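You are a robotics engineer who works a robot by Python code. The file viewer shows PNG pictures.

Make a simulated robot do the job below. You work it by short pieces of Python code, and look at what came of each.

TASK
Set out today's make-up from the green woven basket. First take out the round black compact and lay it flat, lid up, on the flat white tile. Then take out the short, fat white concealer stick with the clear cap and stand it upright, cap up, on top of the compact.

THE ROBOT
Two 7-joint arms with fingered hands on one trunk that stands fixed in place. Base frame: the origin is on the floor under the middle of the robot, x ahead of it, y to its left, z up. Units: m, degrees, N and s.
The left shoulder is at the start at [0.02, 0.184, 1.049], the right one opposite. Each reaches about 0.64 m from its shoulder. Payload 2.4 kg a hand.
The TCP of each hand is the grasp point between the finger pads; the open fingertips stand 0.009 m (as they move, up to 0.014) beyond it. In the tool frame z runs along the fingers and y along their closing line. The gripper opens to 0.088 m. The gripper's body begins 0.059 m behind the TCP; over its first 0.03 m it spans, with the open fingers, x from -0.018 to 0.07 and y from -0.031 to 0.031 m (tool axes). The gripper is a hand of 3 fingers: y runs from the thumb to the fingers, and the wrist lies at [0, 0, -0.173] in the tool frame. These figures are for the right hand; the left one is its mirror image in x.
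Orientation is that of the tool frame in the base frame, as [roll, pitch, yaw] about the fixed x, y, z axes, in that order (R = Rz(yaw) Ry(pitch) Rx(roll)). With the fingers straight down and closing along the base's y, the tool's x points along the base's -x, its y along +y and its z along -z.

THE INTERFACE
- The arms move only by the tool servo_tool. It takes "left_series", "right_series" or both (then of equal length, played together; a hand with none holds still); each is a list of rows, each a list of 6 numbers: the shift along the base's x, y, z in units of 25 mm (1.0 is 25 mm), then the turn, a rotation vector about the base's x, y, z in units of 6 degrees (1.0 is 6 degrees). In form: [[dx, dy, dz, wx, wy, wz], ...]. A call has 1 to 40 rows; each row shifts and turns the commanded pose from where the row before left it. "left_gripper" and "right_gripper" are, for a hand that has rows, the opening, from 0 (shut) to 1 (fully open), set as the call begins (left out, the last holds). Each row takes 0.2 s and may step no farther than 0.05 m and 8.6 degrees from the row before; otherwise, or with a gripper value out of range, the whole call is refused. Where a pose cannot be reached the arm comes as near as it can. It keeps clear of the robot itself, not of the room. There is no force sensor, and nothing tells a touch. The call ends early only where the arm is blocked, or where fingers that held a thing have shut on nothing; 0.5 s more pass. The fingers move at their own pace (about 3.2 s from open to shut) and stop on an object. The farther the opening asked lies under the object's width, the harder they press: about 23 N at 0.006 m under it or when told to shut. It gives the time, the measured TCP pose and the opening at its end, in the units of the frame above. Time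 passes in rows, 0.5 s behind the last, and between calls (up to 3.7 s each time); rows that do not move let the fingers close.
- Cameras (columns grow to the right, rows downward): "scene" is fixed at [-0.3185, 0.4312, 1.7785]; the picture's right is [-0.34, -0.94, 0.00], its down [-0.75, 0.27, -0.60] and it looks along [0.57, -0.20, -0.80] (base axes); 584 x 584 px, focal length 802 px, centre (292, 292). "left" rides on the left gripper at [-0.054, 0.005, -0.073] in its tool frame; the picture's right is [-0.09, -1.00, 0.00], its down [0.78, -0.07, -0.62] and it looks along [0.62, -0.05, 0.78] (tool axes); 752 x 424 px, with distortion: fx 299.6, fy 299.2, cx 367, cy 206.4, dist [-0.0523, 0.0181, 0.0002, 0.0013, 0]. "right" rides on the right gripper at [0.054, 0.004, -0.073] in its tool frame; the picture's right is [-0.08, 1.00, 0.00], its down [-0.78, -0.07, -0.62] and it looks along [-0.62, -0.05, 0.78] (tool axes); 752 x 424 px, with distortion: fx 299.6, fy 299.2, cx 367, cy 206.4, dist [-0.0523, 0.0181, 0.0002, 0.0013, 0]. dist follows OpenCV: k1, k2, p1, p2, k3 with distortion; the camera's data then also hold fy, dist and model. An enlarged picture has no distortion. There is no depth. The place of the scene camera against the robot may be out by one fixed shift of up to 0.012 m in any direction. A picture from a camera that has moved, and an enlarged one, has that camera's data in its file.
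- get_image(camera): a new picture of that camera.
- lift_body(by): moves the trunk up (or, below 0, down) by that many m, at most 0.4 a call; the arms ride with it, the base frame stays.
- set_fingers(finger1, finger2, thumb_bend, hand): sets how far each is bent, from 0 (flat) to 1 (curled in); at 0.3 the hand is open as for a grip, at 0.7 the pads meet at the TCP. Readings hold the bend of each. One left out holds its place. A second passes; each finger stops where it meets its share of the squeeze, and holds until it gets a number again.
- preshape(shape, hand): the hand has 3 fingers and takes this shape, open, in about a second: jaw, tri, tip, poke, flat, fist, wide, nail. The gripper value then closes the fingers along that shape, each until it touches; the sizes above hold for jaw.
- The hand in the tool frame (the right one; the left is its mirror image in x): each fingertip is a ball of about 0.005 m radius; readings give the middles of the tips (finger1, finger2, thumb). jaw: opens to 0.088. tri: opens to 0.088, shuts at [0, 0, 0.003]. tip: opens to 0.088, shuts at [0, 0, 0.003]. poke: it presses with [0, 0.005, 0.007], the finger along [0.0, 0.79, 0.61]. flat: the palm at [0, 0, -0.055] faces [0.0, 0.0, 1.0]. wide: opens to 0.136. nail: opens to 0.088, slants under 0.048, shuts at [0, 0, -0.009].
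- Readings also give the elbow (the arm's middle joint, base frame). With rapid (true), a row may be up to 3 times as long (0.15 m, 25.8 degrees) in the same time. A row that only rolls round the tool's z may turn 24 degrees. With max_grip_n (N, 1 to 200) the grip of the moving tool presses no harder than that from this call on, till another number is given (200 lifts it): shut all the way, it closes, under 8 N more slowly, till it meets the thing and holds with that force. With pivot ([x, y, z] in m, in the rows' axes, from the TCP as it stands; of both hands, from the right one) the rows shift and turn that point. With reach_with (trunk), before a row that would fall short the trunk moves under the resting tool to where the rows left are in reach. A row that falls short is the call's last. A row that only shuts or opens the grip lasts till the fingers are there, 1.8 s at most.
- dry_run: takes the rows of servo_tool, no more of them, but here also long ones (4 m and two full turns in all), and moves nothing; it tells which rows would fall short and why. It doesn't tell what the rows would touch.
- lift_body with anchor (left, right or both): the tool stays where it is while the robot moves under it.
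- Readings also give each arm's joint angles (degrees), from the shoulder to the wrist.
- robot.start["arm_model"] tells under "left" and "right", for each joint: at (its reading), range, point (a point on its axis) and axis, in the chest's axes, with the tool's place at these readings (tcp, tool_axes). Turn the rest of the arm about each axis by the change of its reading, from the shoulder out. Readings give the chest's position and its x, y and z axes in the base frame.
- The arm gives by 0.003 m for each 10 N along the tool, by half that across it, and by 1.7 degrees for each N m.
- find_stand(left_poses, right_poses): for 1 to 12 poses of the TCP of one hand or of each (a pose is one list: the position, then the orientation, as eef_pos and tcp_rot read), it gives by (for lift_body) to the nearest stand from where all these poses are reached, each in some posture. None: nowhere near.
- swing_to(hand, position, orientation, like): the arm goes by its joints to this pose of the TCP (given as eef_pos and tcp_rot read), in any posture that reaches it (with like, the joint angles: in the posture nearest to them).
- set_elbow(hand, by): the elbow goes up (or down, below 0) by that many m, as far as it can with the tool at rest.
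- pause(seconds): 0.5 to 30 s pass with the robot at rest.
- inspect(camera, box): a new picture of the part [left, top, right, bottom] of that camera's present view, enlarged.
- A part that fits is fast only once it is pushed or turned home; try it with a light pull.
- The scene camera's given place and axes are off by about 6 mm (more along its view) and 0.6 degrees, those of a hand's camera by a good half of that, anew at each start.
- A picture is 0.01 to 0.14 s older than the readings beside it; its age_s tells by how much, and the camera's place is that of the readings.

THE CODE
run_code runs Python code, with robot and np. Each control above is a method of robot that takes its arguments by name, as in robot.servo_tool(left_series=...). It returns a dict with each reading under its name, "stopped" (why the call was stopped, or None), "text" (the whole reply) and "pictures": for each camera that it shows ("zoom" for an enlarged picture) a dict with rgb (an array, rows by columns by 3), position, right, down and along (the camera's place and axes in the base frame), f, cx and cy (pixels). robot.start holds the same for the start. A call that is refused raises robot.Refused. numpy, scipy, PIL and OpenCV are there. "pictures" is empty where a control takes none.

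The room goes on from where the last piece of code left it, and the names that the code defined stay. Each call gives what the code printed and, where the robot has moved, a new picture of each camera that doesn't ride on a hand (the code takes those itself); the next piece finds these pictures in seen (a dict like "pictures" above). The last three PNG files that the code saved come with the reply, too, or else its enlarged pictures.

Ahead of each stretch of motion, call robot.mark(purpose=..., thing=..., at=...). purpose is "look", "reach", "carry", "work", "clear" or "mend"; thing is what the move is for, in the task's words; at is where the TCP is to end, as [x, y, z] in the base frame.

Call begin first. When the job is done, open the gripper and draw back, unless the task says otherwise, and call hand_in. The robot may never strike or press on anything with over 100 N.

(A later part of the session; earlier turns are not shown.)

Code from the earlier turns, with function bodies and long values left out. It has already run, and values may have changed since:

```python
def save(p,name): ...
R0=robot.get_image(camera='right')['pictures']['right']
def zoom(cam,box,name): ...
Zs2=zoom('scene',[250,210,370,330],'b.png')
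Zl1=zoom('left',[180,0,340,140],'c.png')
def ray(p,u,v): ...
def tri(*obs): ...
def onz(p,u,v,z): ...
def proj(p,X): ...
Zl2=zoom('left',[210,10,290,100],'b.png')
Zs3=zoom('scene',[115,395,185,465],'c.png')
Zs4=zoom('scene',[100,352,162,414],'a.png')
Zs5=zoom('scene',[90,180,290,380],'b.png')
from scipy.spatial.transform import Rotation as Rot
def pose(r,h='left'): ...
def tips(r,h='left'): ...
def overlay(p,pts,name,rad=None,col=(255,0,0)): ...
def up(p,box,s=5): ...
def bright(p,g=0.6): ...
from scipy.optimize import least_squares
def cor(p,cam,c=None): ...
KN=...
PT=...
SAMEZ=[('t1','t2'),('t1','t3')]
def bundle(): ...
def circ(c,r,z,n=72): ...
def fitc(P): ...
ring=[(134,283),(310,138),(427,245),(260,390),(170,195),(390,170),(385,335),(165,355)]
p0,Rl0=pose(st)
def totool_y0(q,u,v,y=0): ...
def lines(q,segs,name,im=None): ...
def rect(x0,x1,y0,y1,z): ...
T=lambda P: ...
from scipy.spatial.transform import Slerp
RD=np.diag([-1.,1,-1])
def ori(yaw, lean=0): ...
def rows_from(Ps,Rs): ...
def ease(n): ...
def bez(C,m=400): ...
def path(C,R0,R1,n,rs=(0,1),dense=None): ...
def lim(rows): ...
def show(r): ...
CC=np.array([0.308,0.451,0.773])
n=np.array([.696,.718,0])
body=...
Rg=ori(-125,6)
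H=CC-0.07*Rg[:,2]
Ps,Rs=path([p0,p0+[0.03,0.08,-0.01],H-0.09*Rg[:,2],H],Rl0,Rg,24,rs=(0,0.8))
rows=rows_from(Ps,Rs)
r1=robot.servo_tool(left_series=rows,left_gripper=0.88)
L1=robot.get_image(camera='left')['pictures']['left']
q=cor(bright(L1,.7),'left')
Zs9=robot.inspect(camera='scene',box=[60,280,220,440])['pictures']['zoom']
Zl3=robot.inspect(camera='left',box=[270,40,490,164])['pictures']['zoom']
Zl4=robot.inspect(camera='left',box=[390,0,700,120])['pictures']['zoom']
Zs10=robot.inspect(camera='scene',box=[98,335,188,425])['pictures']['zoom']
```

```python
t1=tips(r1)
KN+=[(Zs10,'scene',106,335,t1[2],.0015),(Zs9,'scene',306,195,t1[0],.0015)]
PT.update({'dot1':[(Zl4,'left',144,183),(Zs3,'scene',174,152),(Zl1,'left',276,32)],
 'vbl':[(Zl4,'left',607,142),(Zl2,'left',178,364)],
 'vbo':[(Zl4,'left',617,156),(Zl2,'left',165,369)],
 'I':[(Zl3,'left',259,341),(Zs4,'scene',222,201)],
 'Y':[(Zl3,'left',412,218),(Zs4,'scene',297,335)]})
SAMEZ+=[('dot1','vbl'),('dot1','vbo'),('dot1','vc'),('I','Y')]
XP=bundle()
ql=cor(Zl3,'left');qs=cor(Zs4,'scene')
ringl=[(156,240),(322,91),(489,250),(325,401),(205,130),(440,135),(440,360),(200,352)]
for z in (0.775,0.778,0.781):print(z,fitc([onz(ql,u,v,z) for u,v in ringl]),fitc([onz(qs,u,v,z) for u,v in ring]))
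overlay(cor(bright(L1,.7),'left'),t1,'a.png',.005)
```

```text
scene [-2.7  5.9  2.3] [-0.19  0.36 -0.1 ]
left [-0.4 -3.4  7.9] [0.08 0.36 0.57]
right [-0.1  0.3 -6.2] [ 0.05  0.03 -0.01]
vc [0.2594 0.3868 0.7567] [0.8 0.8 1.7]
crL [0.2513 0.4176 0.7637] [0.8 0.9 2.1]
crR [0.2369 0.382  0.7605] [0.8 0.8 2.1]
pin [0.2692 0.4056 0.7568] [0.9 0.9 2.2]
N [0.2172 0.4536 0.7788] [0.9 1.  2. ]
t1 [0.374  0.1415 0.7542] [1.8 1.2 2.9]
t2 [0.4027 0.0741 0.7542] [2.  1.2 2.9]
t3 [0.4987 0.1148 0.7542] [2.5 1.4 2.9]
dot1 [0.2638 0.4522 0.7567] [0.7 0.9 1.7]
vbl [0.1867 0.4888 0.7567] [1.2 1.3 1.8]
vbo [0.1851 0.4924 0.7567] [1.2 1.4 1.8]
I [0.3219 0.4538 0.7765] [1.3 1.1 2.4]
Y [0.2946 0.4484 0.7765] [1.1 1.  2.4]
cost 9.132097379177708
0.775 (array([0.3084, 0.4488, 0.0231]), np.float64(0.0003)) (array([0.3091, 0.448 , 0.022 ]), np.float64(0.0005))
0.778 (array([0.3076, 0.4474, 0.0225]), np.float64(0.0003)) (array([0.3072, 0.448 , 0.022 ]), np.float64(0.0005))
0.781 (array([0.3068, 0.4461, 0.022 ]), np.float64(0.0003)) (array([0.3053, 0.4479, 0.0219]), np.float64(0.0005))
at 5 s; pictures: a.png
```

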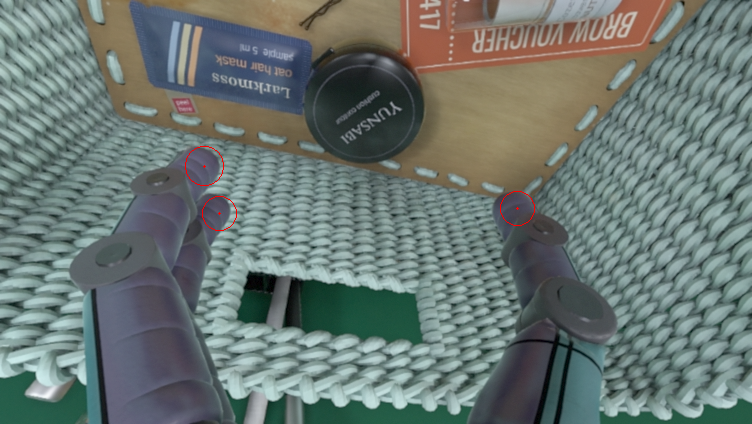

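```python
CC=np.array([0.3078,0.4477,0.7725])
pc=(pose(r1)[0]*0.65+H*0.35);Rc=Rg.copy()
Ps,Rs=path([pc,CC],Rc,Rg,9);rows=rows_from(Ps,Rs);print(lim(rows))
r2=robot.servo_tool(left_series=rows);show(r2)
L2=robot.get_image(camera='left')['pictures']['left']
lines(cor(bright(L2,.7),'left'),[(circ(CC,.0222,.778),'red'),(circ(CC,.0285,.769),'yellow')],'a.png')
```

```text
(np.float64(9.5), np.float64(0.0))
stopped None
time_s 7.4
left_eef_pos [0.3083, 0.4469, 0.7725]
left_tcp_rot [179.9, -6.0, 55.1]
left_width 0.0761
left_bend [0.35, 0.35, 0.36]
left_fingertips [[-0.0084, 0.0442, 0.0039], [0.0081, 0.044, 0.0039], [-0.0004, -0.0446, 0.0038]]
left_joint angles [121.7, 44.6, -11.9, 80.1, -25.0, -28.5, -58.6]
left_elbow [0.1753, 0.358, 1.1132]
chest position [-0.0002, 0.0003, 1.0505]
at 7 s; pictures: scene, a.png
```

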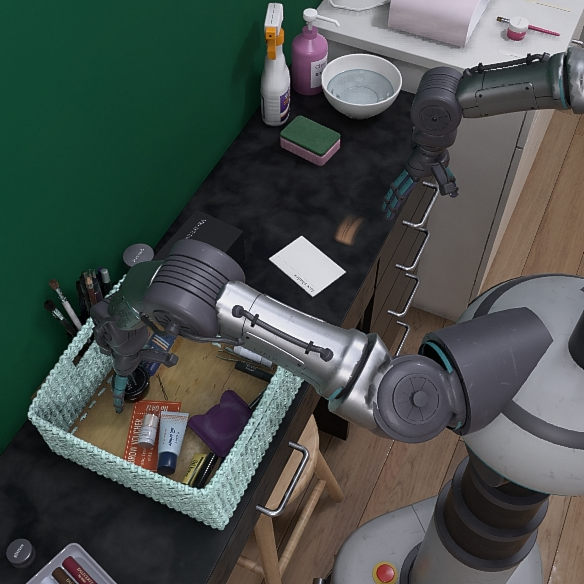

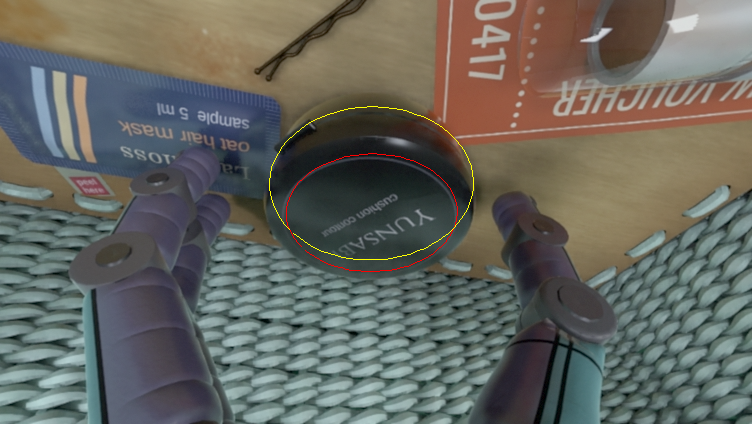

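```python
Zl5=robot.inspect(camera='left',box=[240,60,560,290])['pictures']['zoom'];save(bright(Zl5,.6),'a.png')
```

```text
at 7 s; pictures: a.png
```

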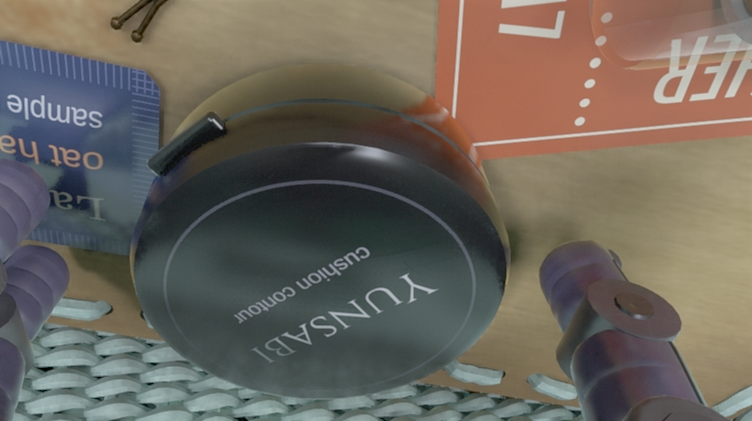

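```python
PT['dot1'].append((Zl5,'left',580,121));PT['I'].append((Zl5,'left',263,355));PT['Y'].append((Zl5,'left',404,277))
PT['pinA']=[(Zl5,'left',116,24),(Zs10,'scene',392,259)]
SAMEZ+=[('pin','pinA')]
XP=bundle()
if abs(XP['dot1'][2]-0.757)<0.003:
    r3=robot.servo_tool(left_series=[[0]*6],left_gripper=0.0,max_grip_n=12);show(r3)
    L3=robot.get_image(camera='left')['pictures']['left'];save(bright(L3,.7),'a.png')
```

```text
scene [-3.8  7.1  4.4] [-0.12  0.42 -0.03]
left [ 0.3 -3.5  7.9] [0.04 0.27 0.56]
right [-0.1  0.3 -6.2] [0.03 0.03 0.01]
vc [0.2596 0.3865 0.7578] [0.8 0.8 1.4]
crL [0.2515 0.4172 0.7648] [0.8 0.8 2. ]
crR [0.2371 0.3817 0.7616] [0.8 0.8 2. ]
pin [0.2694 0.4052 0.7578] [0.8 0.8 2.1]
N [0.2175 0.4531 0.7798] [0.8 0.9 1.8]
t1 [0.374  0.1413 0.7547] [1.8 1.2 2.9]
t2 [0.4026 0.0741 0.7547] [2.  1.2 2.9]
t3 [0.4985 0.1146 0.7547] [2.4 1.3 2.9]
dot1 [0.264  0.4518 0.7578] [0.6 0.8 1.4]
vbl [0.1871 0.4883 0.7578] [1.  1.2 1.4]
vbo [0.1855 0.4918 0.7578] [1.1 1.2 1.4]
I [0.3209 0.4529 0.7792] [0.9 0.9 1.4]
Y [0.294  0.4477 0.7792] [0.8 0.8 1.4]
pinA [0.3148 0.4061 0.7578] [1.3 0.8 2.1]
cost 11.34458157280701
stopped None
time_s 9.4
left_eef_pos [0.3084, 0.4468, 0.7726]
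left_tcp_rot [179.9, -6.0, 55.1]
left_width 0.0475
left_bend [0.5, 0.5, 0.47]
left_fingertips [[-0.0081, 0.0285, 0.0041], [0.0079, 0.0264, 0.0031], [0.0004, -0.0314, 0.0023]]
left_joint angles [121.7, 44.6, -11.9, 80.1, -25.0, -28.5, -58.6]
left_elbow [0.1753, 0.358, 1.1132]
chest position [-0.0002, 0.0003, 1.0505]
at 9 s; pictures: scene, a.png
```

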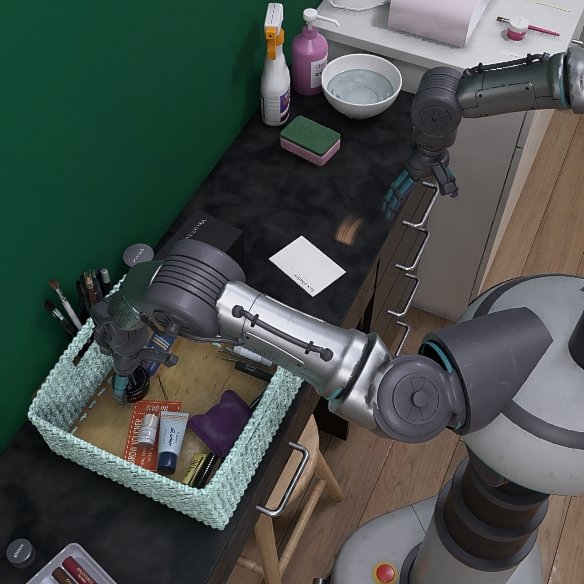

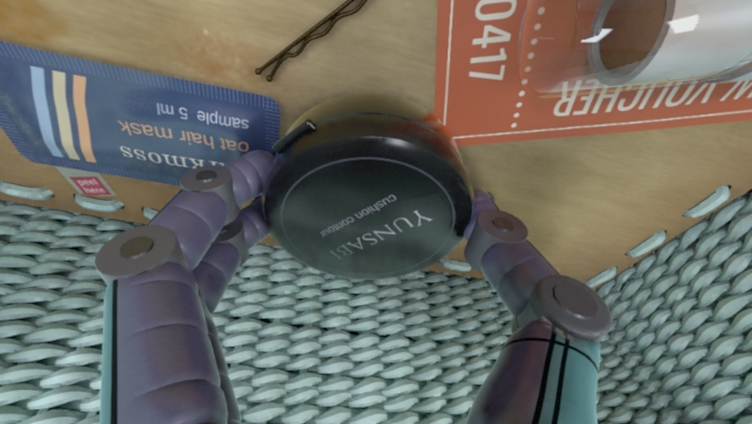

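```python
pc=CC.copy();Rc=Rg.copy()
TILE=np.array([0.436,0.128,0.7695]);Rp=ori(-80,6)
H2=TILE+[0,0,0.035]
C=[pc,pc+[-.004,-.006,.10],pc+[-.02,-.025,.215],[0.35,0.28,0.975],H2+[-.01,0,.17],H2+[0,0,.08],H2]
Ps,Rs=path(C,Rc,Rp,32,rs=(0.27,0.85));rows=rows_from(Ps,Rs);print(lim(rows));print(Ps.round(3)[::2])
print(robot.dry_run(left_series=rows)['text'])
print('jar',onz(cor(Zs5,'scene'),262,215,0.88).round(3),tri((cor(Zs5,'scene'),268,213),(cor(R0,'right'),750,190)))
```

```text
(np.float64(21.0), np.float64(3.0))
[[0.308 0.448 0.772]
 [0.307 0.447 0.781]
 [0.306 0.445 0.804]
 [0.305 0.439 0.838]
 [0.306 0.425 0.876]
 [0.312 0.4   0.91 ]
 [0.322 0.367 0.933]
 [0.336 0.331 0.947]
 [0.352 0.292 0.953]
 [0.369 0.254 0.953]
 [0.387 0.217 0.945]
 [0.404 0.182 0.93 ]
 [0.42  0.152 0.905]
 [0.431 0.135 0.87 ]
 [0.435 0.129 0.836]
 [0.436 0.128 0.813]
 [0.436 0.128 0.804]]
every row is in reach
left fingertips at the last pose, as now bent (base frame): [[0.464, 0.125, 0.801], [0.461, 0.141, 0.802], [0.405, 0.122, 0.802]]
jar [0.425 0.331 0.88 ] (array([0.4421, 0.3248, 0.8516]), [0.005, 0.005])
at 9 s; pictures: scene
```

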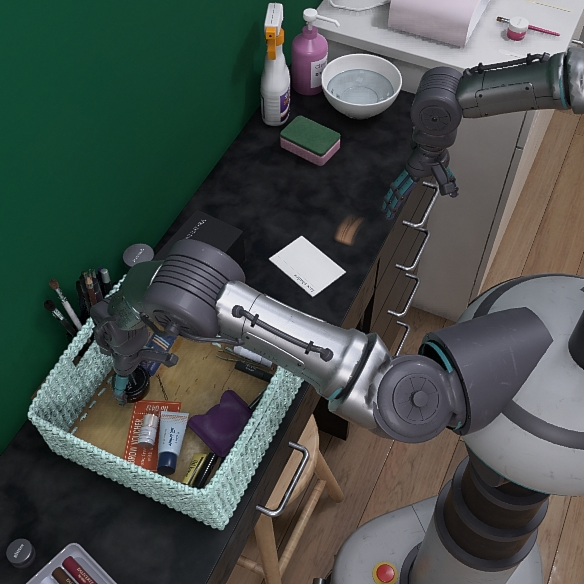

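```python
robot.mark(purpose='carry',thing='round black compact',at=[float(x) for x in TILE])
r4=robot.servo_tool(left_series=rows);show(r4);print(H2)
pc=H2.copy();Rc=Rp.copy()
L4=robot.get_image(camera='left')['pictures']['left'];save(bright(L4,.7),'a.png')
R4=robot.get_image(camera='right')['pictures']['right'];overlay(cor(bright(R4,.7),'right'),tips(r4),'b.png',.005)
Zs11=robot.inspect(camera='scene',box=[250,190,370,310])['pictures']['zoom'];save(bright(Zs11,.7),'c.png')
```

```text
stopped None
time_s 16.1
left_eef_pos [0.4362, 0.1286, 0.8043]
left_tcp_rot [179.9, -6.0, 99.9]
left_width 0.0471
left_bend [0.5, 0.5, 0.47]
left_fingertips [[-0.0086, 0.0272, 0.0037], [0.0081, 0.0266, 0.0027], [0.0004, -0.0314, 0.0023]]
left_joint angles [107.4, -13.7, -5.5, 55.6, 4.6, -53.7, 18.4]
left_elbow [0.2476, 0.1268, 1.0899]
chest position [0.0001, 0.0001, 1.0489]
[0.436  0.128  0.8045]
at 16 s; pictures: scene, a.png, b.png, c.png
```

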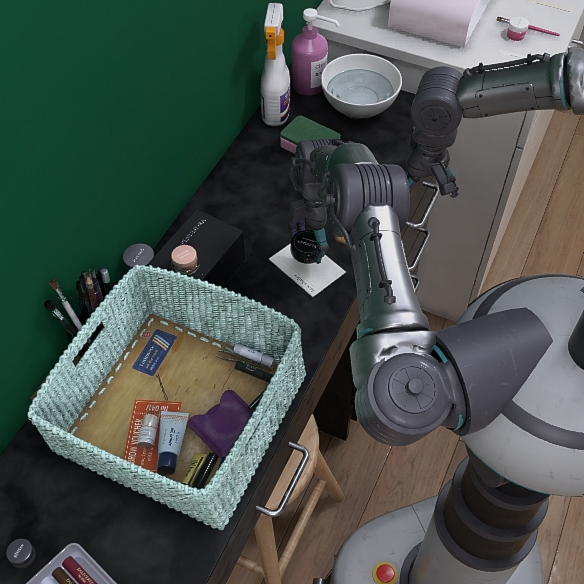

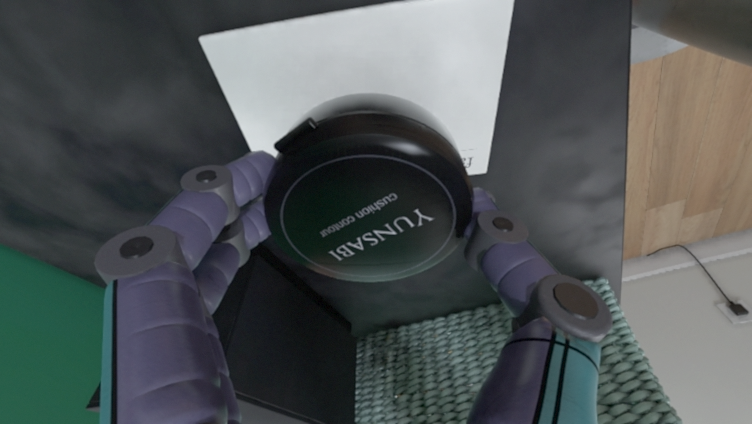

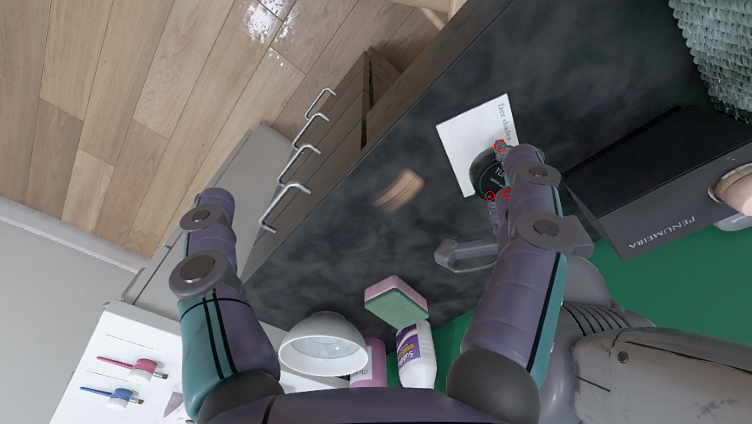

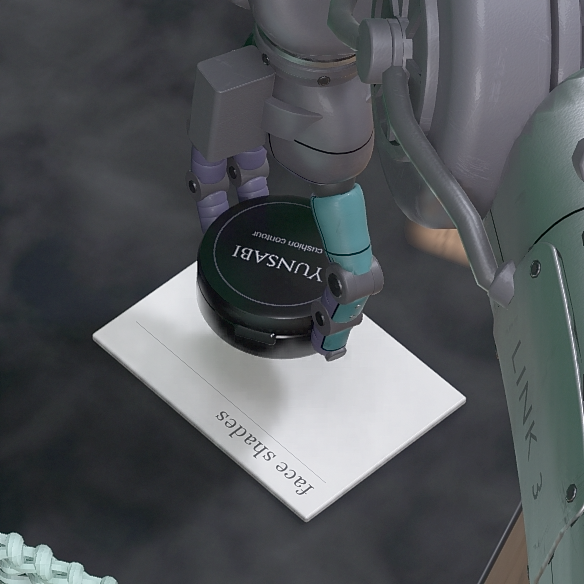

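```python
PT['t3'].append((L4,'left',199,39));PT['t1'].append((L4,'left',486,173))
PT['I2']=[(L4,'left',334,254),(Zs11,'scene',236,252)]
XP=bundle()
print('centre',(XP['t1']+XP['t3'])/2)
ql=cor(L4,'left')
for z in (0.750,0.753,0.756):
    a=onz(ql,199,39,z);b=onz(ql,486,173,z);qs=cor(Zs2,'scene')
    print(z,np.linalg.norm(a-b).round(4),((a+b)/2).round(4),np.linalg.norm(onz(qs,307,420,z)-onz(qs,251,126,z)).round(4))
```

```text
scene [-4.4  6.6  4.6] [-0.16  0.46  0.07]
left [ 0.2 -3.3  7.9] [0.07 0.26 0.55]
right [ 0.2  0.3 -5.9] [ 0.08 -0.22 -0.04]
vc [0.2595 0.3866 0.7578] [0.8 0.7 1.4]
crL [0.2515 0.4173 0.7648] [0.8 0.8 2. ]
crR [0.2371 0.3818 0.7615] [0.8 0.7 2. ]
pin [0.2694 0.4053 0.7578] [0.8 0.8 2.1]
N [0.2175 0.4532 0.7799] [0.8 0.9 1.8]
t1 [0.3748 0.1408 0.7523] [0.8 0.9 1.3]
t2 [0.4034 0.0733 0.7523] [1.  1.  1.3]
t3 [0.4994 0.1135 0.7523] [0.9 0.8 1.3]
dot1 [0.264  0.4519 0.7578] [0.6 0.8 1.4]
vbl [0.1871 0.4884 0.7578] [1.  1.1 1.4]
vbo [0.1855 0.4919 0.7578] [1.1 1.2 1.4]
I [0.321  0.4529 0.7794] [0.9 0.9 1.3]
Y [0.2941 0.4477 0.7794] [0.8 0.8 1.3]
pinA [0.3149 0.4062 0.7578] [1.3 0.7 2.1]
I2 [0.4422 0.1412 0.8112] [0.8 1.1 1.2]
cost 12.358407196416291
centre [0.43713558 0.12712466 0.75231399]
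0.75 0.1299 [0.4368 0.128  0.75  ] 0.1272
0.753 0.1265 [0.4371 0.1265 0.753 ] 0.1268
0.756 0.123 [0.4375 0.125  0.756 ] 0.1264
at 16 s; pictures: none, as the robot has not moved
```

```python
TILE=np.array([0.4375,0.127,0.7666])
robot.mark(purpose='carry',thing='round black compact',at=[float(x) for x in TILE])
Ps,Rs=path([pc,TILE],Rc,Rp,8);rows=rows_from(Ps,Rs);print(lim(rows))
r5=robot.servo_tool(left_series=rows);show(r5);pc=TILE.copy()
L5=robot.get_image(camera='left')['pictures']['left'];save(bright(L5,.7),'a.png')
Zs12=robot.inspect(camera='scene',box=[260,215,360,315])['pictures']['zoom'];save(bright(Zs12,.7),'b.png')
```

```text
(np.float64(5.7), np.float64(0.0))
stopped None
time_s 18.0
left_eef_pos [0.4376, 0.1257, 0.7682]
left_tcp_rot [179.8, -6.0, 99.9]
left_width 0.047
left_bend [0.5, 0.5, 0.47]
left_fingertips [[-0.0086, 0.0272, 0.0037], [0.0081, 0.0266, 0.0027], [0.0004, -0.0314, 0.0023]]
left_joint angles [99.3, -13.6, -6.6, 49.1, 3.9, -52.2, 19.6]
left_elbow [0.2543, 0.1306, 1.0629]
chest position [-0.0001, -0.0, 1.049]
at 18 s; pictures: scene, a.png, b.png
```

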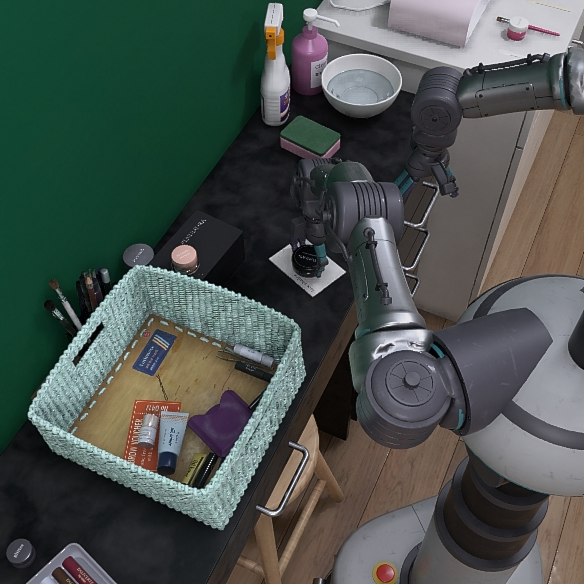

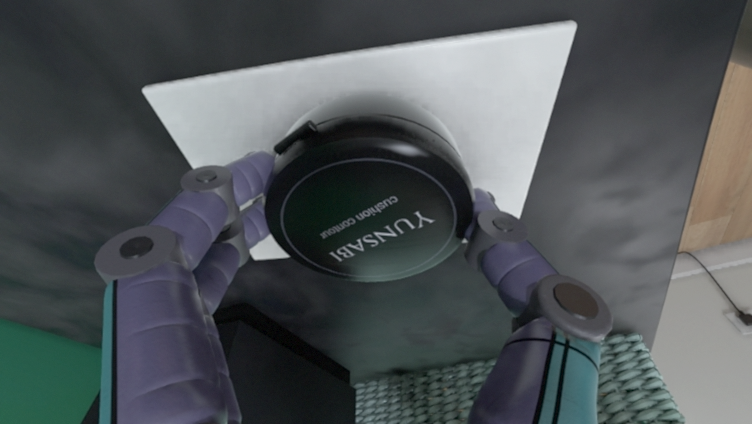

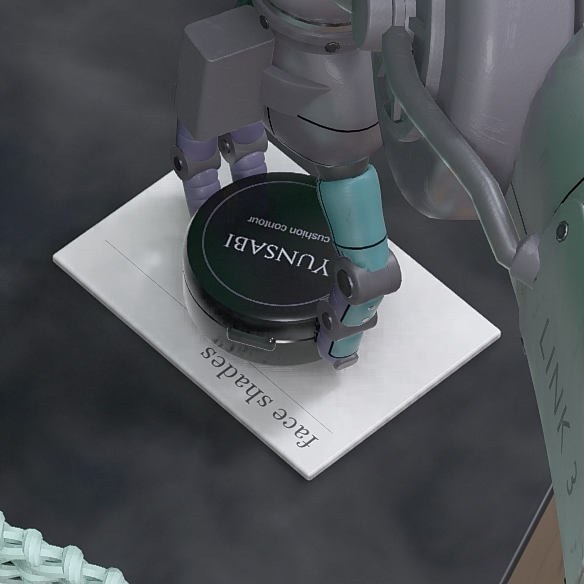

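```python
FL=0.7578
def raydist(o,d,A,a):
    n=np.cross(d,a);return abs((A-o)@n)/np.linalg.norm(n)
sil=[(Zs3,'scene',190,395),(Zs3,'scene',325,410),(Zs3,'scene',215,275),(Zs3,'scene',344,300),
     (Zl2,'left',254,290),(Zl2,'left',352,326),(Zl2,'left',276,205),(Zl2,'left',379,245),
     (Zl4,'left',400,92),(Zl4,'left',510,77)]
def f(x):
    A=np.array([x[0]*0.4+0.235,x[0]*0.917+0.44,FL+x[2]]);a=np.array([np.cos(x[1]),np.sin(x[1]),0])
    return [raydist(*ray(cor(p,c),u,v),A,a)-x[2] for p,c,u,v in sil]
s=least_squares(f,[0,-0.41,0.011],x_scale=[.001,.01,.001]);print(s.x,np.degrees(s.x[1]),(s.fun*1000).round(2))
z=FL+0.0115
print('scene',np.array([onz(cor(Zs3,'scene'),u,v,z) for u,v in [(188,405),(325,420),(255,100),(380,120),(220,265),(346,290)]]).round(4))
print('left',np.array([onz(cor(Zl2,'left'),u,v,z) for u,v in [(254,292),(351,328),(315,25),(428,75),(278,200),(383,235)]]).round(4))
def cyl(B,a,L,r,ts=(0,1)):
    a=np.array(a)/np.linalg.norm(a);u=np.cross(a,[0.01,0.02,1] if abs(a[2])<.9 else [0,1,0]);u/=np.linalg.norm(u);w=np.cross(a,u);an=np.linspace(0,2*np.pi,49)[:,None]
    return [B+a*L*t+r*(np.cos(an)*u+np.sin(an)*w) for t in ts]
print('primer edge scene',[onz(cor(Zs3,'scene'),u,v,zz).round(4) for u,v,zz in [(386,135,.765),(372,280,.766),(360,480,.768)]])
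print('primer edge left',[onz(cor(Zl2,'left'),u,v,zz).round(4) for u,v,zz in [(432,87,.765),(400,250,.766),(372,410,.768)]])
```

```text
[-0.00210038 -0.42878331  0.01060184] -24.567473729898225 [ 0.29  0.44  0.36 -0.02  0.19 -0.58 -0.14  0.17 -0.15 -0.54]
scene [[0.2115 0.4605 0.7693]
 [0.2013 0.4401 0.7693]
 [0.2627 0.4367 0.7693]
 [0.2518 0.4178 0.7693]
 [0.2345 0.4495 0.7693]
 [0.223  0.4311 0.7693]]
left [[0.2083 0.4618 0.7693]
 [0.2021 0.4414 0.7693]
 [0.2611 0.4382 0.7693]
 [0.2541 0.4166 0.7693]
 [0.2279 0.4524 0.7693]
 [0.2226 0.4308 0.7693]]
primer edge scene [array([0.2512, 0.4175, 0.765 ]), array([0.2251, 0.4265, 0.766 ]), array([0.1896, 0.4374, 0.768 ])]
primer edge left [array([0.2514, 0.4173, 0.765 ]), array([0.219 , 0.4286, 0.766 ]), array([0.183 , 0.4402, 0.768 ])]
at 18 s; pictures: none, as the robot has not moved
```

```python
U=pc+[-0.002,0,0.055]
robot.mark(purpose='clear',thing='round black compact',at=[float(x) for x in U])
r6=robot.servo_tool(left_series=[[0]*6],left_gripper=0.8);print(r6['left_width'],r6['time_s'])
Ps,Rs=path([pc,U],Rc,Rc,6);rows=rows_from(Ps,Rs)
r7=robot.servo_tool(left_series=rows);show(r7);pc=U.copy()
L7=robot.get_image(camera='left')['pictures']['left'];save(bright(L7,.7),'a.png')
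Zl7=robot.inspect(camera='left',box=[200,20,520,210])['pictures']['zoom'];save(bright(Zl7,.7),'b.png')
Zs13=robot.inspect(camera='scene',box=[260,215,360,315])['pictures']['zoom'];save(bright(Zs13,.7),'c.png')
```

```text
0.0698 19.5
stopped None
time_s 21.1
left_eef_pos [0.4373, 0.1261, 0.823]
left_tcp_rot [179.9, -6.0, 99.9]
left_width 0.07
left_bend [0.38, 0.38, 0.38]
left_fingertips [[-0.008, 0.0402, 0.004], [0.008, 0.0402, 0.0038], [-0.0002, -0.0411, 0.0036]]
left_joint angles [110.3, -13.9, -4.9, 56.6, 4.6, -55.4, 18.4]
left_elbow [0.248, 0.1264, 1.1058]
chest position [0.0, -0.0, 1.0489]
at 21 s; pictures: scene, a.png, b.png, c.png
```

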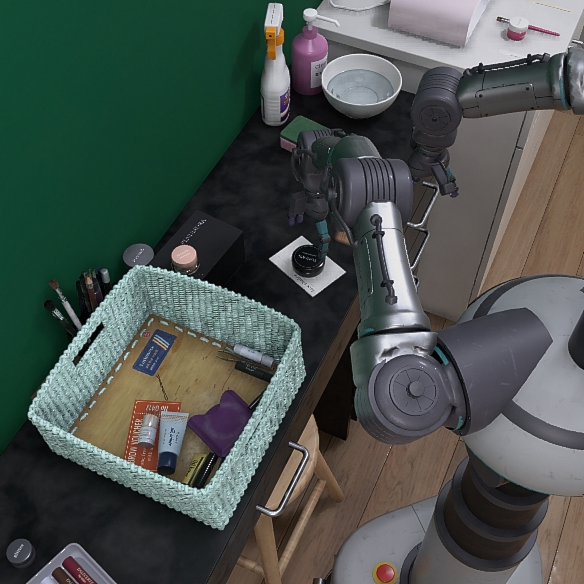

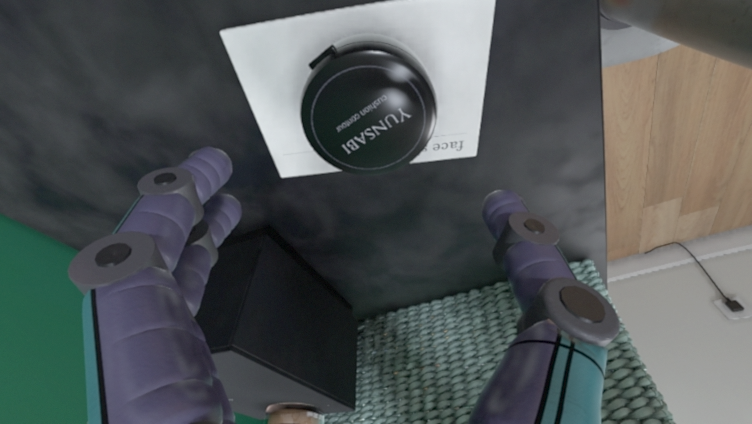

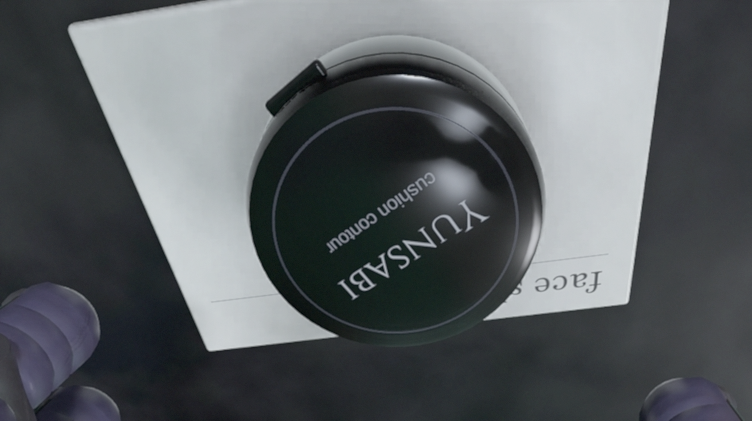

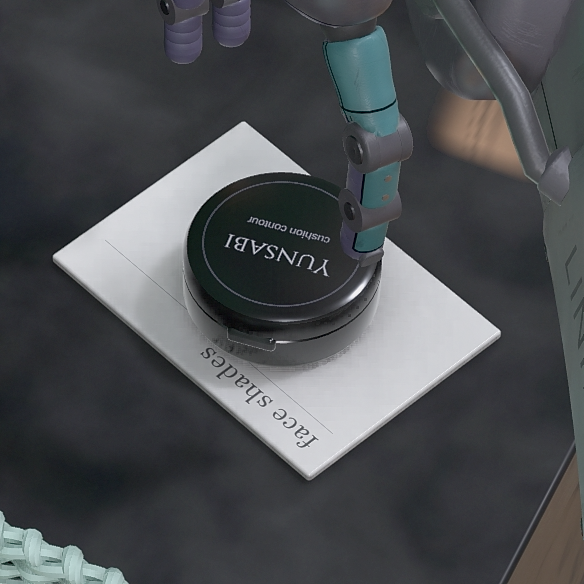

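```python
PT['t3']+=[(Zl7,'left',69,25),(L5,'left',143,90)];PT['t1'].append((Zl7,'left',629,302));PT['t2'].append((L5,'left',576,23))
PT['t4']=[(Zl7,'left',209,351),(Zs2,'scene',93,238)]
PT['I3']=[(Zl7,'left',348,290),(Zs13,'scene',229,241),(L5,'left',335,256)]
PT['Y3']=[(Zl7,'left',460,204),(Zs13,'scene',325,258)]
SAMEZ+=[('t1','t4'),('I3','Y3')]
XP=bundle()
zt=XP['I3'][2]
print(fitc([onz(cor(Zl7,'left'),u,v,zt) for u,v in [(273,220),(395,108),(518,215),(395,332)]]),fitc([onz(cor(Zs13,'scene'),u,v,zt) for u,v in [(203,243),(278,181),(277,305),(335,282)]]))
YA=-24.3;a=np.array([np.cos(np.radians(YA)),np.sin(np.radians(YA)),0]);b=np.array([-a[1],a[0],0])
SC=np.array([0.2316,0.439,0.7688]);Rs_=ori(YA,25)
G=SC-0.003*Rs_[:,2]
H3=G+0.006*b+[0,0,0.04]+0.005*a
C=[pc,pc+[-.003,0.005,.09],[0.37,0.23,0.99],[0.25,0.40,0.985],H3+[0,0,.14],H3+[0,0,.06],H3]
Ps,Rs=path(C,Rc,Rs_,28,rs=(0.05,0.75));rowsB=rows_from(Ps,Rs);print(lim(rowsB));print(Ps.round(3)[::2])
# wall clearances
cor4=np.array([[0.065,0.402],[0.252,0.212],[0.428,0.394],[0.24,0.576]])
def inside(W):
    d=[]
    for i in range(4):
        e=cor4[(i+1)%4]-cor4[i];nn=np.array([-e[1],e[0]])/np.linalg.norm(e);d.append((W[:,:2]-cor4[i])@nn)
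    return np.min(d,0)
for P,R in list(zip(Ps,Rs))[14::2]+[(G,Rs_)]:
    W=P+body@R.T;W2=W[W[:,2]<0.89];print(P.round(3),None if not len(W2) else inside(W2).min().round(3),W[:10,2].min().round(3))
Rf=ori(15,-65);PF=np.array([0.437,0.126,0.803])
print(robot.dry_run(left_series=rowsB+rows_from([H3,G,G+[0,0,.17],np.array([0.40,0.2,0.96]),PF+[0,0,.06],PF],[Rs_,Rs_,Rs_,ori(5,-45),Rf,Rf]))['text'])
```

```text
scene [-4.9  7.5  2.4] [-0.1   0.51  0.07]
left [ 0.3 -3.5  7.7] [-0.01  0.28  0.53]
right [ 0.3  0.3 -5.8] [ 0.06 -0.31 -0.05]
vc [0.2593 0.3864 0.7579] [0.8 0.7 1.4]
crL [0.2513 0.4172 0.765 ] [0.8 0.8 1.9]
crR [0.2368 0.3817 0.7616] [0.8 0.7 2. ]
pin [0.2691 0.4052 0.7581] [0.8 0.8 2.1]
N [0.2173 0.4532 0.78  ] [0.8 0.9 1.8]
t1 [0.375  0.1401 0.7525] [0.7 0.7 1. ]
t2 [0.4033 0.0728 0.7525] [0.7 0.7 1. ]
t3 [0.4994 0.1127 0.7525] [0.7 0.7 1.1]
dot1 [0.2639 0.4518 0.7579] [0.6 0.8 1.4]
vbl [0.1869 0.4883 0.7579] [1.  1.1 1.4]
vbo [0.1853 0.4919 0.7579] [1.  1.1 1.4]
I [0.3209 0.4529 0.7795] [0.9 0.8 1.3]
Y [0.2939 0.4476 0.7795] [0.8 0.8 1.3]
pinA [0.3147 0.406  0.7581] [1.2 0.7 2.1]
I2 [0.4422 0.1406 0.8117] [0.8 1.  1.2]
t4 [0.4714 0.1801 0.7524] [0.8 0.9 1. ]
I3 [0.4427 0.1387 0.775 ] [0.7 0.9 1.1]
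Y3 [0.4276 0.1159 0.775 ] [0.8 0.8 1.1]
cost 16.644318672775295
(array([0.4369, 0.1243, 0.0219]), np.float64(0.0)) (array([0.4374, 0.1259, 0.0214]), np.float64(0.0009))
(np.float64(23.0), np.float64(3.7))
[[0.436 0.127 0.822]
 [0.435 0.128 0.832]
 [0.43  0.136 0.858]
 [0.416 0.157 0.891]
 [0.396 0.188 0.918]
 [0.373 0.223 0.937]
 [0.349 0.26  0.95 ]
 [0.324 0.298 0.956]
 [0.3   0.337 0.957]
 [0.276 0.375 0.948]
 [0.256 0.41  0.927]
 [0.244 0.434 0.89 ]
 [0.24  0.441 0.85 ]
 [0.24  0.442 0.822]
 [0.24  0.442 0.812]]
[0.324 0.298 0.956] None 0.989
[0.3   0.337 0.957] None 0.986
[0.276 0.375 0.948] None 0.975
[0.256 0.41  0.927] None 0.951
[0.244 0.434 0.89 ] 0.043 0.914
[0.24  0.441 0.85 ] 0.038 0.874
[0.24  0.442 0.822] 0.033 0.846
[0.24  0.442 0.812] 0.033 0.835
[0.233 0.438 0.772] 0.04 0.795
every row is in reach
left fingertips at the last pose, as now bent (base frame): [[0.433, 0.166, 0.81], [0.427, 0.164, 0.795], [0.45, 0.087, 0.803]]
at 21 s; pictures: scene
```

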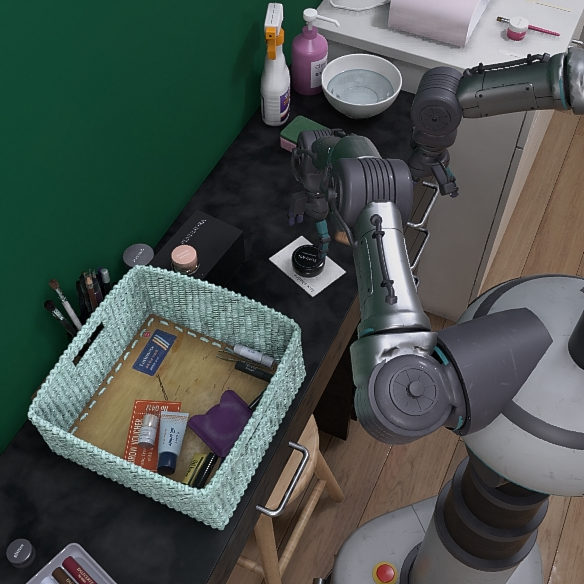

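```python
robot.mark(purpose='reach',thing='white concealer stick',at=[float(x) for x in G+0.011*b])
r8=robot.servo_tool(left_series=rowsB,left_gripper=0.36);show(r8);pc=H3.copy();Rc=Rs_.copy();print(pc)
L8=robot.get_image(camera='left')['pictures']['left']
B0=np.array([0.2058,0.451,0.7688])
lines(cor(bright(L8,.7),'left'),[(c,'red') for c in cyl(B0,a,.057,.011,(0,.42,1))],'a.png')
Zl8=robot.inspect(camera='left',box=[230,20,530,250])['pictures']['zoom'];overlay(cor(bright(Zl8,.7),'left'),tips(r8),'b.png',.005)
Zs14=robot.inspect(camera='scene',box=[95,355,215,475])['pictures']['zoom'];overlay(cor(bright(Zs14,.7),'scene'),tips(r8),'c.png',.005)
```

```text
stopped None
time_s 27.2
left_eef_pos [0.2418, 0.4426, 0.8119]
left_tcp_rot [-179.9, -25.1, 155.6]
left_width 0.0311
left_bend [0.56, 0.56, 0.56]
left_fingertips [[-0.0082, 0.0207, 0.0035], [0.0083, 0.0211, 0.003], [0.0, -0.0213, 0.0031]]
left_joint angles [116.9, 20.3, -34.1, 84.4, 0.0, -45.8, 29.6]
left_elbow [0.2258, 0.2823, 1.1283]
chest position [0.0, 0.0001, 1.0489]
[0.23978163 0.44188911 0.81151892]
at 27 s; pictures: scene, a.png, b.png, c.png
```

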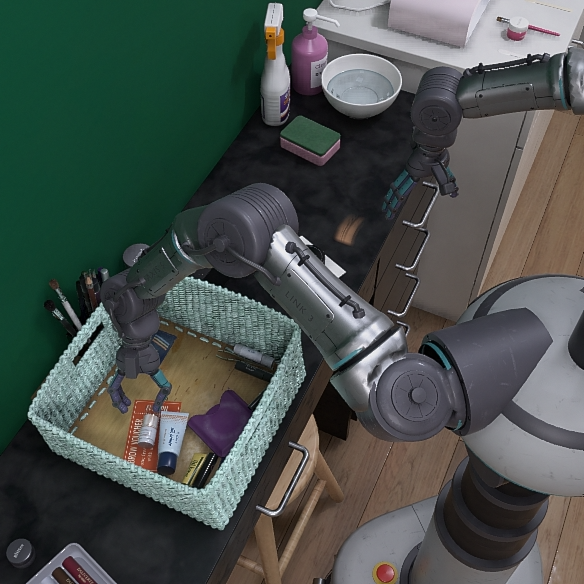

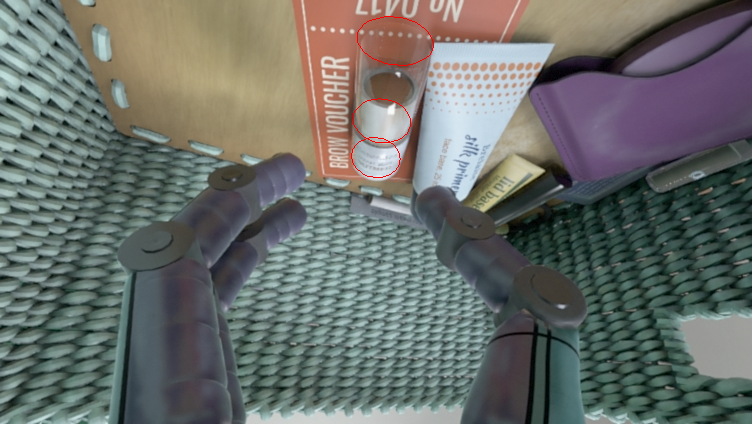

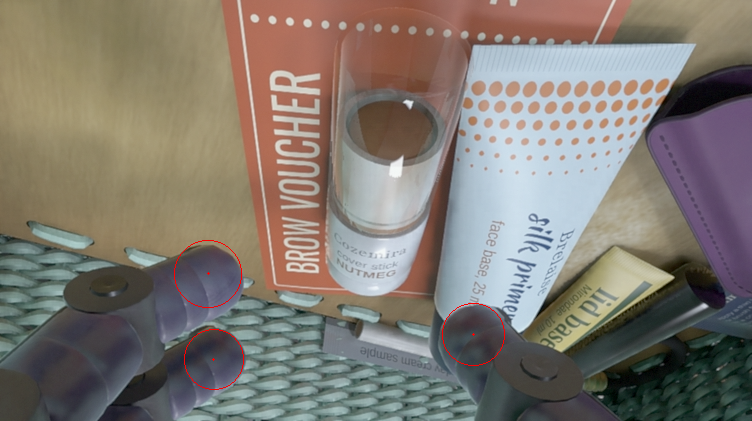

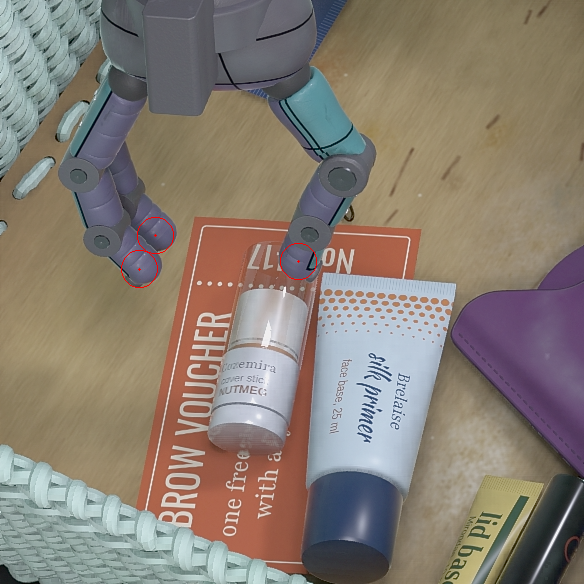

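```python
ql=cor(Zl8,'left');qs=cor(Zs14,'scene')
def sl(P):P=np.array(P);return np.array([(P-B0)@a,(P-B0)@b,P[2]-FL]).round(4)
print('dot1',onz(ql,256,18,FL).round(4),XP['dot1'].round(4))
print('vbl',onz(ql,276,285,FL).round(4),XP['vbl'].round(4))
for nm,o in {'f':((ql,497,221),(qs,347,359)),'crimpL':((ql,472,45),(qs,323,273)),'crimpR':((ql,696,44),(qs,456,283)),'N':((ql,340,267),(qs,223,389))}.items():
    X,e=tri(*o);print(nm,sl(X),e)
sil2=[(Zl8,'left',328,200),(Zl8,'left',326,258),(Zl8,'left',432,205),(Zl8,'left',414,264),(Zl8,'left',336,60),(Zl8,'left',466,65)]+sil[:8]
def f(x):
    A=B0+0.025*a+x[0]*b;A[2]=FL+x[2];aa=np.array([np.cos(x[1]),np.sin(x[1]),0])
    return [raydist(*ray(cor(p,c),u,v),A,aa)-x[2] for p,c,u,v in sil2]
s=least_squares(f,[0,-0.42,0.011],x_scale=[.001,.01,.001]);print(s.x,np.degrees(s.x[1]),(s.fun*1000).round(2))
print('tips',[sl(t) for t in tips(r8)],'tcp',sl(pose(r8)[0]),'cmd',sl(pc))
print('cam-implied tcp',L8['position']-pose(r8)[1]@np.array([-0.054,0.005,-0.073]))
```

```text
dot1 [0.2628 0.4526 0.7578] [0.2639 0.4518 0.7579]
vbl [0.1846 0.4894 0.7578] [0.1869 0.4883 0.7579]
f [ 0.0232 -0.0254  0.0174] [0.0003, 0.0003]
crimpL [ 0.0549 -0.012   0.0076] [0.0003, 0.0003]
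crimpR [ 0.0563 -0.0504  0.0044] [0.0002, 0.0002]
N [0.0092 0.0069 0.0219] [0.0005, 0.0005]
[-2.04970772e-04 -4.20990406e-01  1.08849541e-02] -24.12097349699447 [ 0.19  0.1   0.75  0.68 -0.18 -0.46  0.14  0.06  0.04 -0.24 -0.02 -0.94
 -0.49 -0.04]
tips [array([0.0422, 0.0278, 0.0474]), array([0.0275, 0.0283, 0.0549]), array([ 0.0349, -0.0141,  0.0513])] tcp [0.0363 0.0072 0.0541] cmd [0.0347 0.0057 0.0537]
cam-implied tcp [0.24075144 0.44122253 0.81280825]
at 27 s; pictures: none, as the robot has not moved
```

```python
OFF=np.array([0.0007,-0.0004,0.0003])
def tcp_for_thumb(s_,l_,z_):
    P=B0+s_*a+l_*b;P[2]=FL+z_;return P-Rs_@np.array([0,-0.0213,0.0031])-OFF
P2=tcp_for_thumb(0.023,-0.0153,0.017)
Ps,Rs=path([pc,tcp_for_thumb(0.023,-0.0155,0.038),P2],Rc,Rc,9);rows=rows_from(Ps,Rs);print(lim(rows))
r9=robot.servo_tool(left_series=rows);show(r9);pc=P2.copy();print(pc,[sl(t) for t in tips(r9)])
def look2(r):
    zl=robot.inspect(camera='left',box=[200,70,560,273])['pictures']['zoom'];save(bright(zl,.7),'a.png')
    zs=robot.inspect(camera='scene',box=[105,380,205,480])['pictures']['zoom'];save(bright(zs,.7),'b.png');return zl,zs
Zl9,Zs15=look2(r9)
```

```text
(np.float64(5.0), np.float64(0.0))
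stopped None
time_s 29.3
left_eef_pos [0.2295, 0.4458, 0.7793]
left_tcp_rot [-179.9, -25.1, 155.6]
left_width 0.031
left_bend [0.56, 0.56, 0.56]
left_fingertips [[-0.0082, 0.0207, 0.0035], [0.0083, 0.0211, 0.003], [0.0, -0.0213, 0.0031]]
left_joint angles [111.4, 22.9, -32.1, 83.8, 0.6, -40.7, 29.7]
left_elbow [0.2271, 0.2912, 1.1054]
chest position [0.0, 0.0001, 1.0489]
[0.22972541 0.44686446 0.77730955] [array([0.0297, 0.0257, 0.0148]), array([0.015 , 0.0261, 0.0223]), array([ 0.0224, -0.0163,  0.0187])]
at 29 s; pictures: scene, a.png, b.png
```

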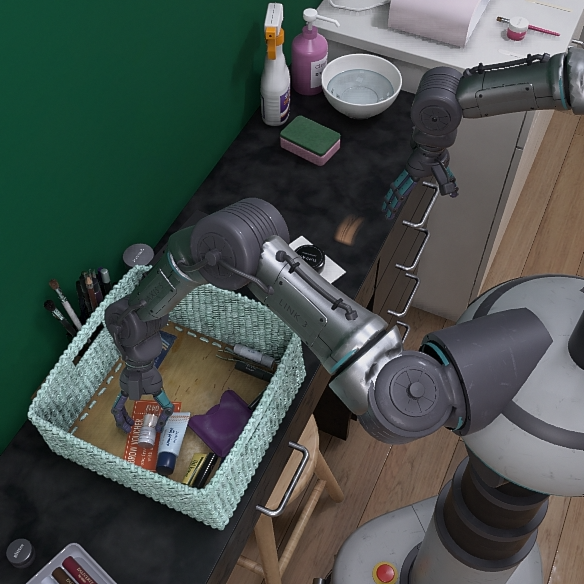

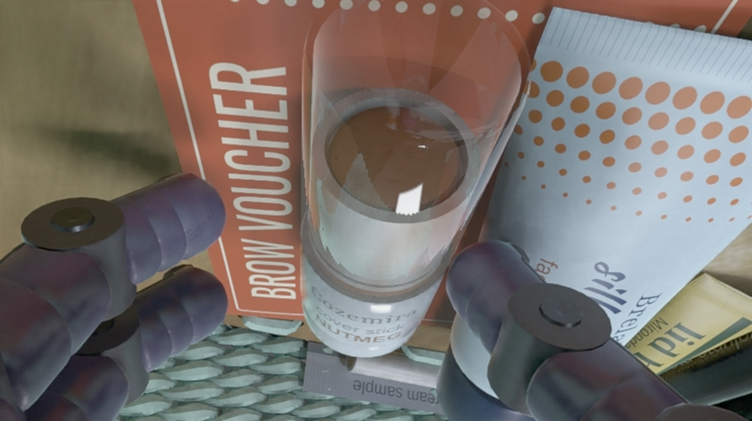

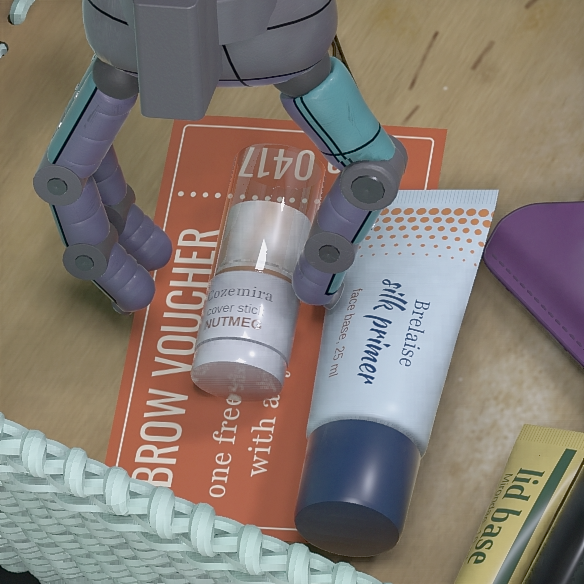

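```python
P4=tcp_for_thumb(0.023,-0.0112,0.0104)
Ps,Rs=path([pc,tcp_for_thumb(0.023,-0.0122,0.0145),P4],Rc,Rc,5);rows=rows_from(Ps,Rs);print(lim(rows))
r10=robot.servo_tool(left_series=rows);show(r10);pc=P4.copy();print(pc,[sl(t) for t in tips(r10)])
Zl10,Zs16=look2(r10)
```

```text
(np.float64(1.9), np.float64(0.0))
stopped None
time_s 30.7
left_eef_pos [0.2316, 0.4508, 0.771]
left_tcp_rot [-179.9, -25.1, 155.6]
left_width 0.0317
left_bend [0.56, 0.56, 0.56]
left_fingertips [[-0.0082, 0.0207, 0.0035], [0.0083, 0.0211, 0.003], [-0.0002, -0.0219, 0.0028]]
left_joint angles [109.2, 24.0, -31.2, 80.9, 0.8, -41.4, 29.7]
left_elbow [0.226, 0.2971, 1.0985]
chest position [0.0, 0.0001, 1.0489]
[0.23141261 0.45060121 0.77070955] [array([0.0296, 0.0311, 0.0065]), array([0.0148, 0.0315, 0.014 ]), array([ 0.0226, -0.0115,  0.0106])]
at 31 s; pictures: scene, a.png, b.png
```

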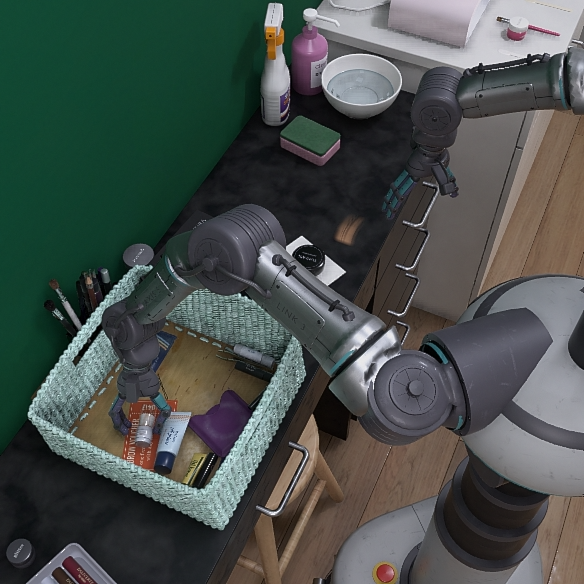

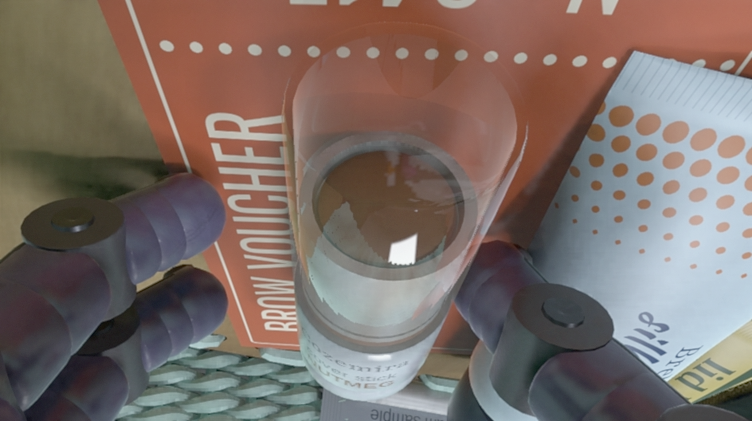

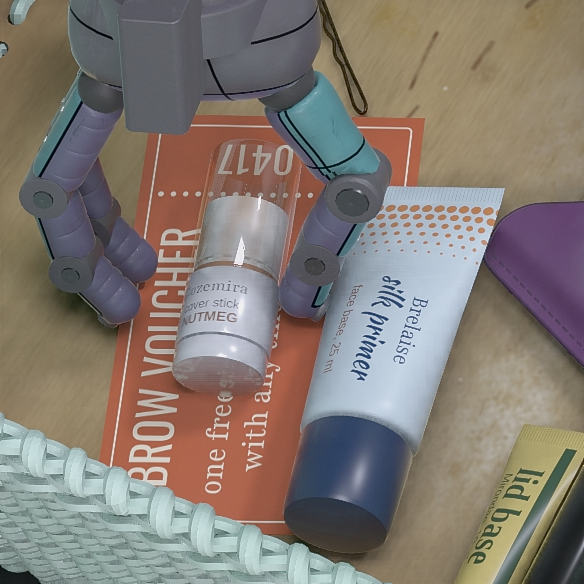

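```python
r11=robot.servo_tool(left_series=[[0]*6],left_gripper=0.0,max_grip_n=7);show(r11);print([sl(t) for t in tips(r11)])
Zl11,Zs17=look2(r11)
```

```text
stopped None
time_s 32.2
left_eef_pos [0.2316, 0.4509, 0.771]
left_tcp_rot [-179.9, -25.1, 155.6]
left_width 0.0185
left_bend [0.62, 0.62, 0.62]
left_fingertips [[-0.0078, 0.0144, 0.0031], [0.0081, 0.0138, 0.0029], [0.0, -0.0153, 0.0028]]
left_joint angles [109.2, 24.0, -31.2, 80.9, 0.8, -41.3, 29.7]
left_elbow [0.226, 0.2971, 1.0985]
chest position [0.0, 0.0001, 1.0489]
[array([0.0293, 0.0249, 0.0071]), array([0.015 , 0.0243, 0.014 ]), array([ 0.0224, -0.0048,  0.0107])]
at 32 s; pictures: scene, a.png, b.png
```

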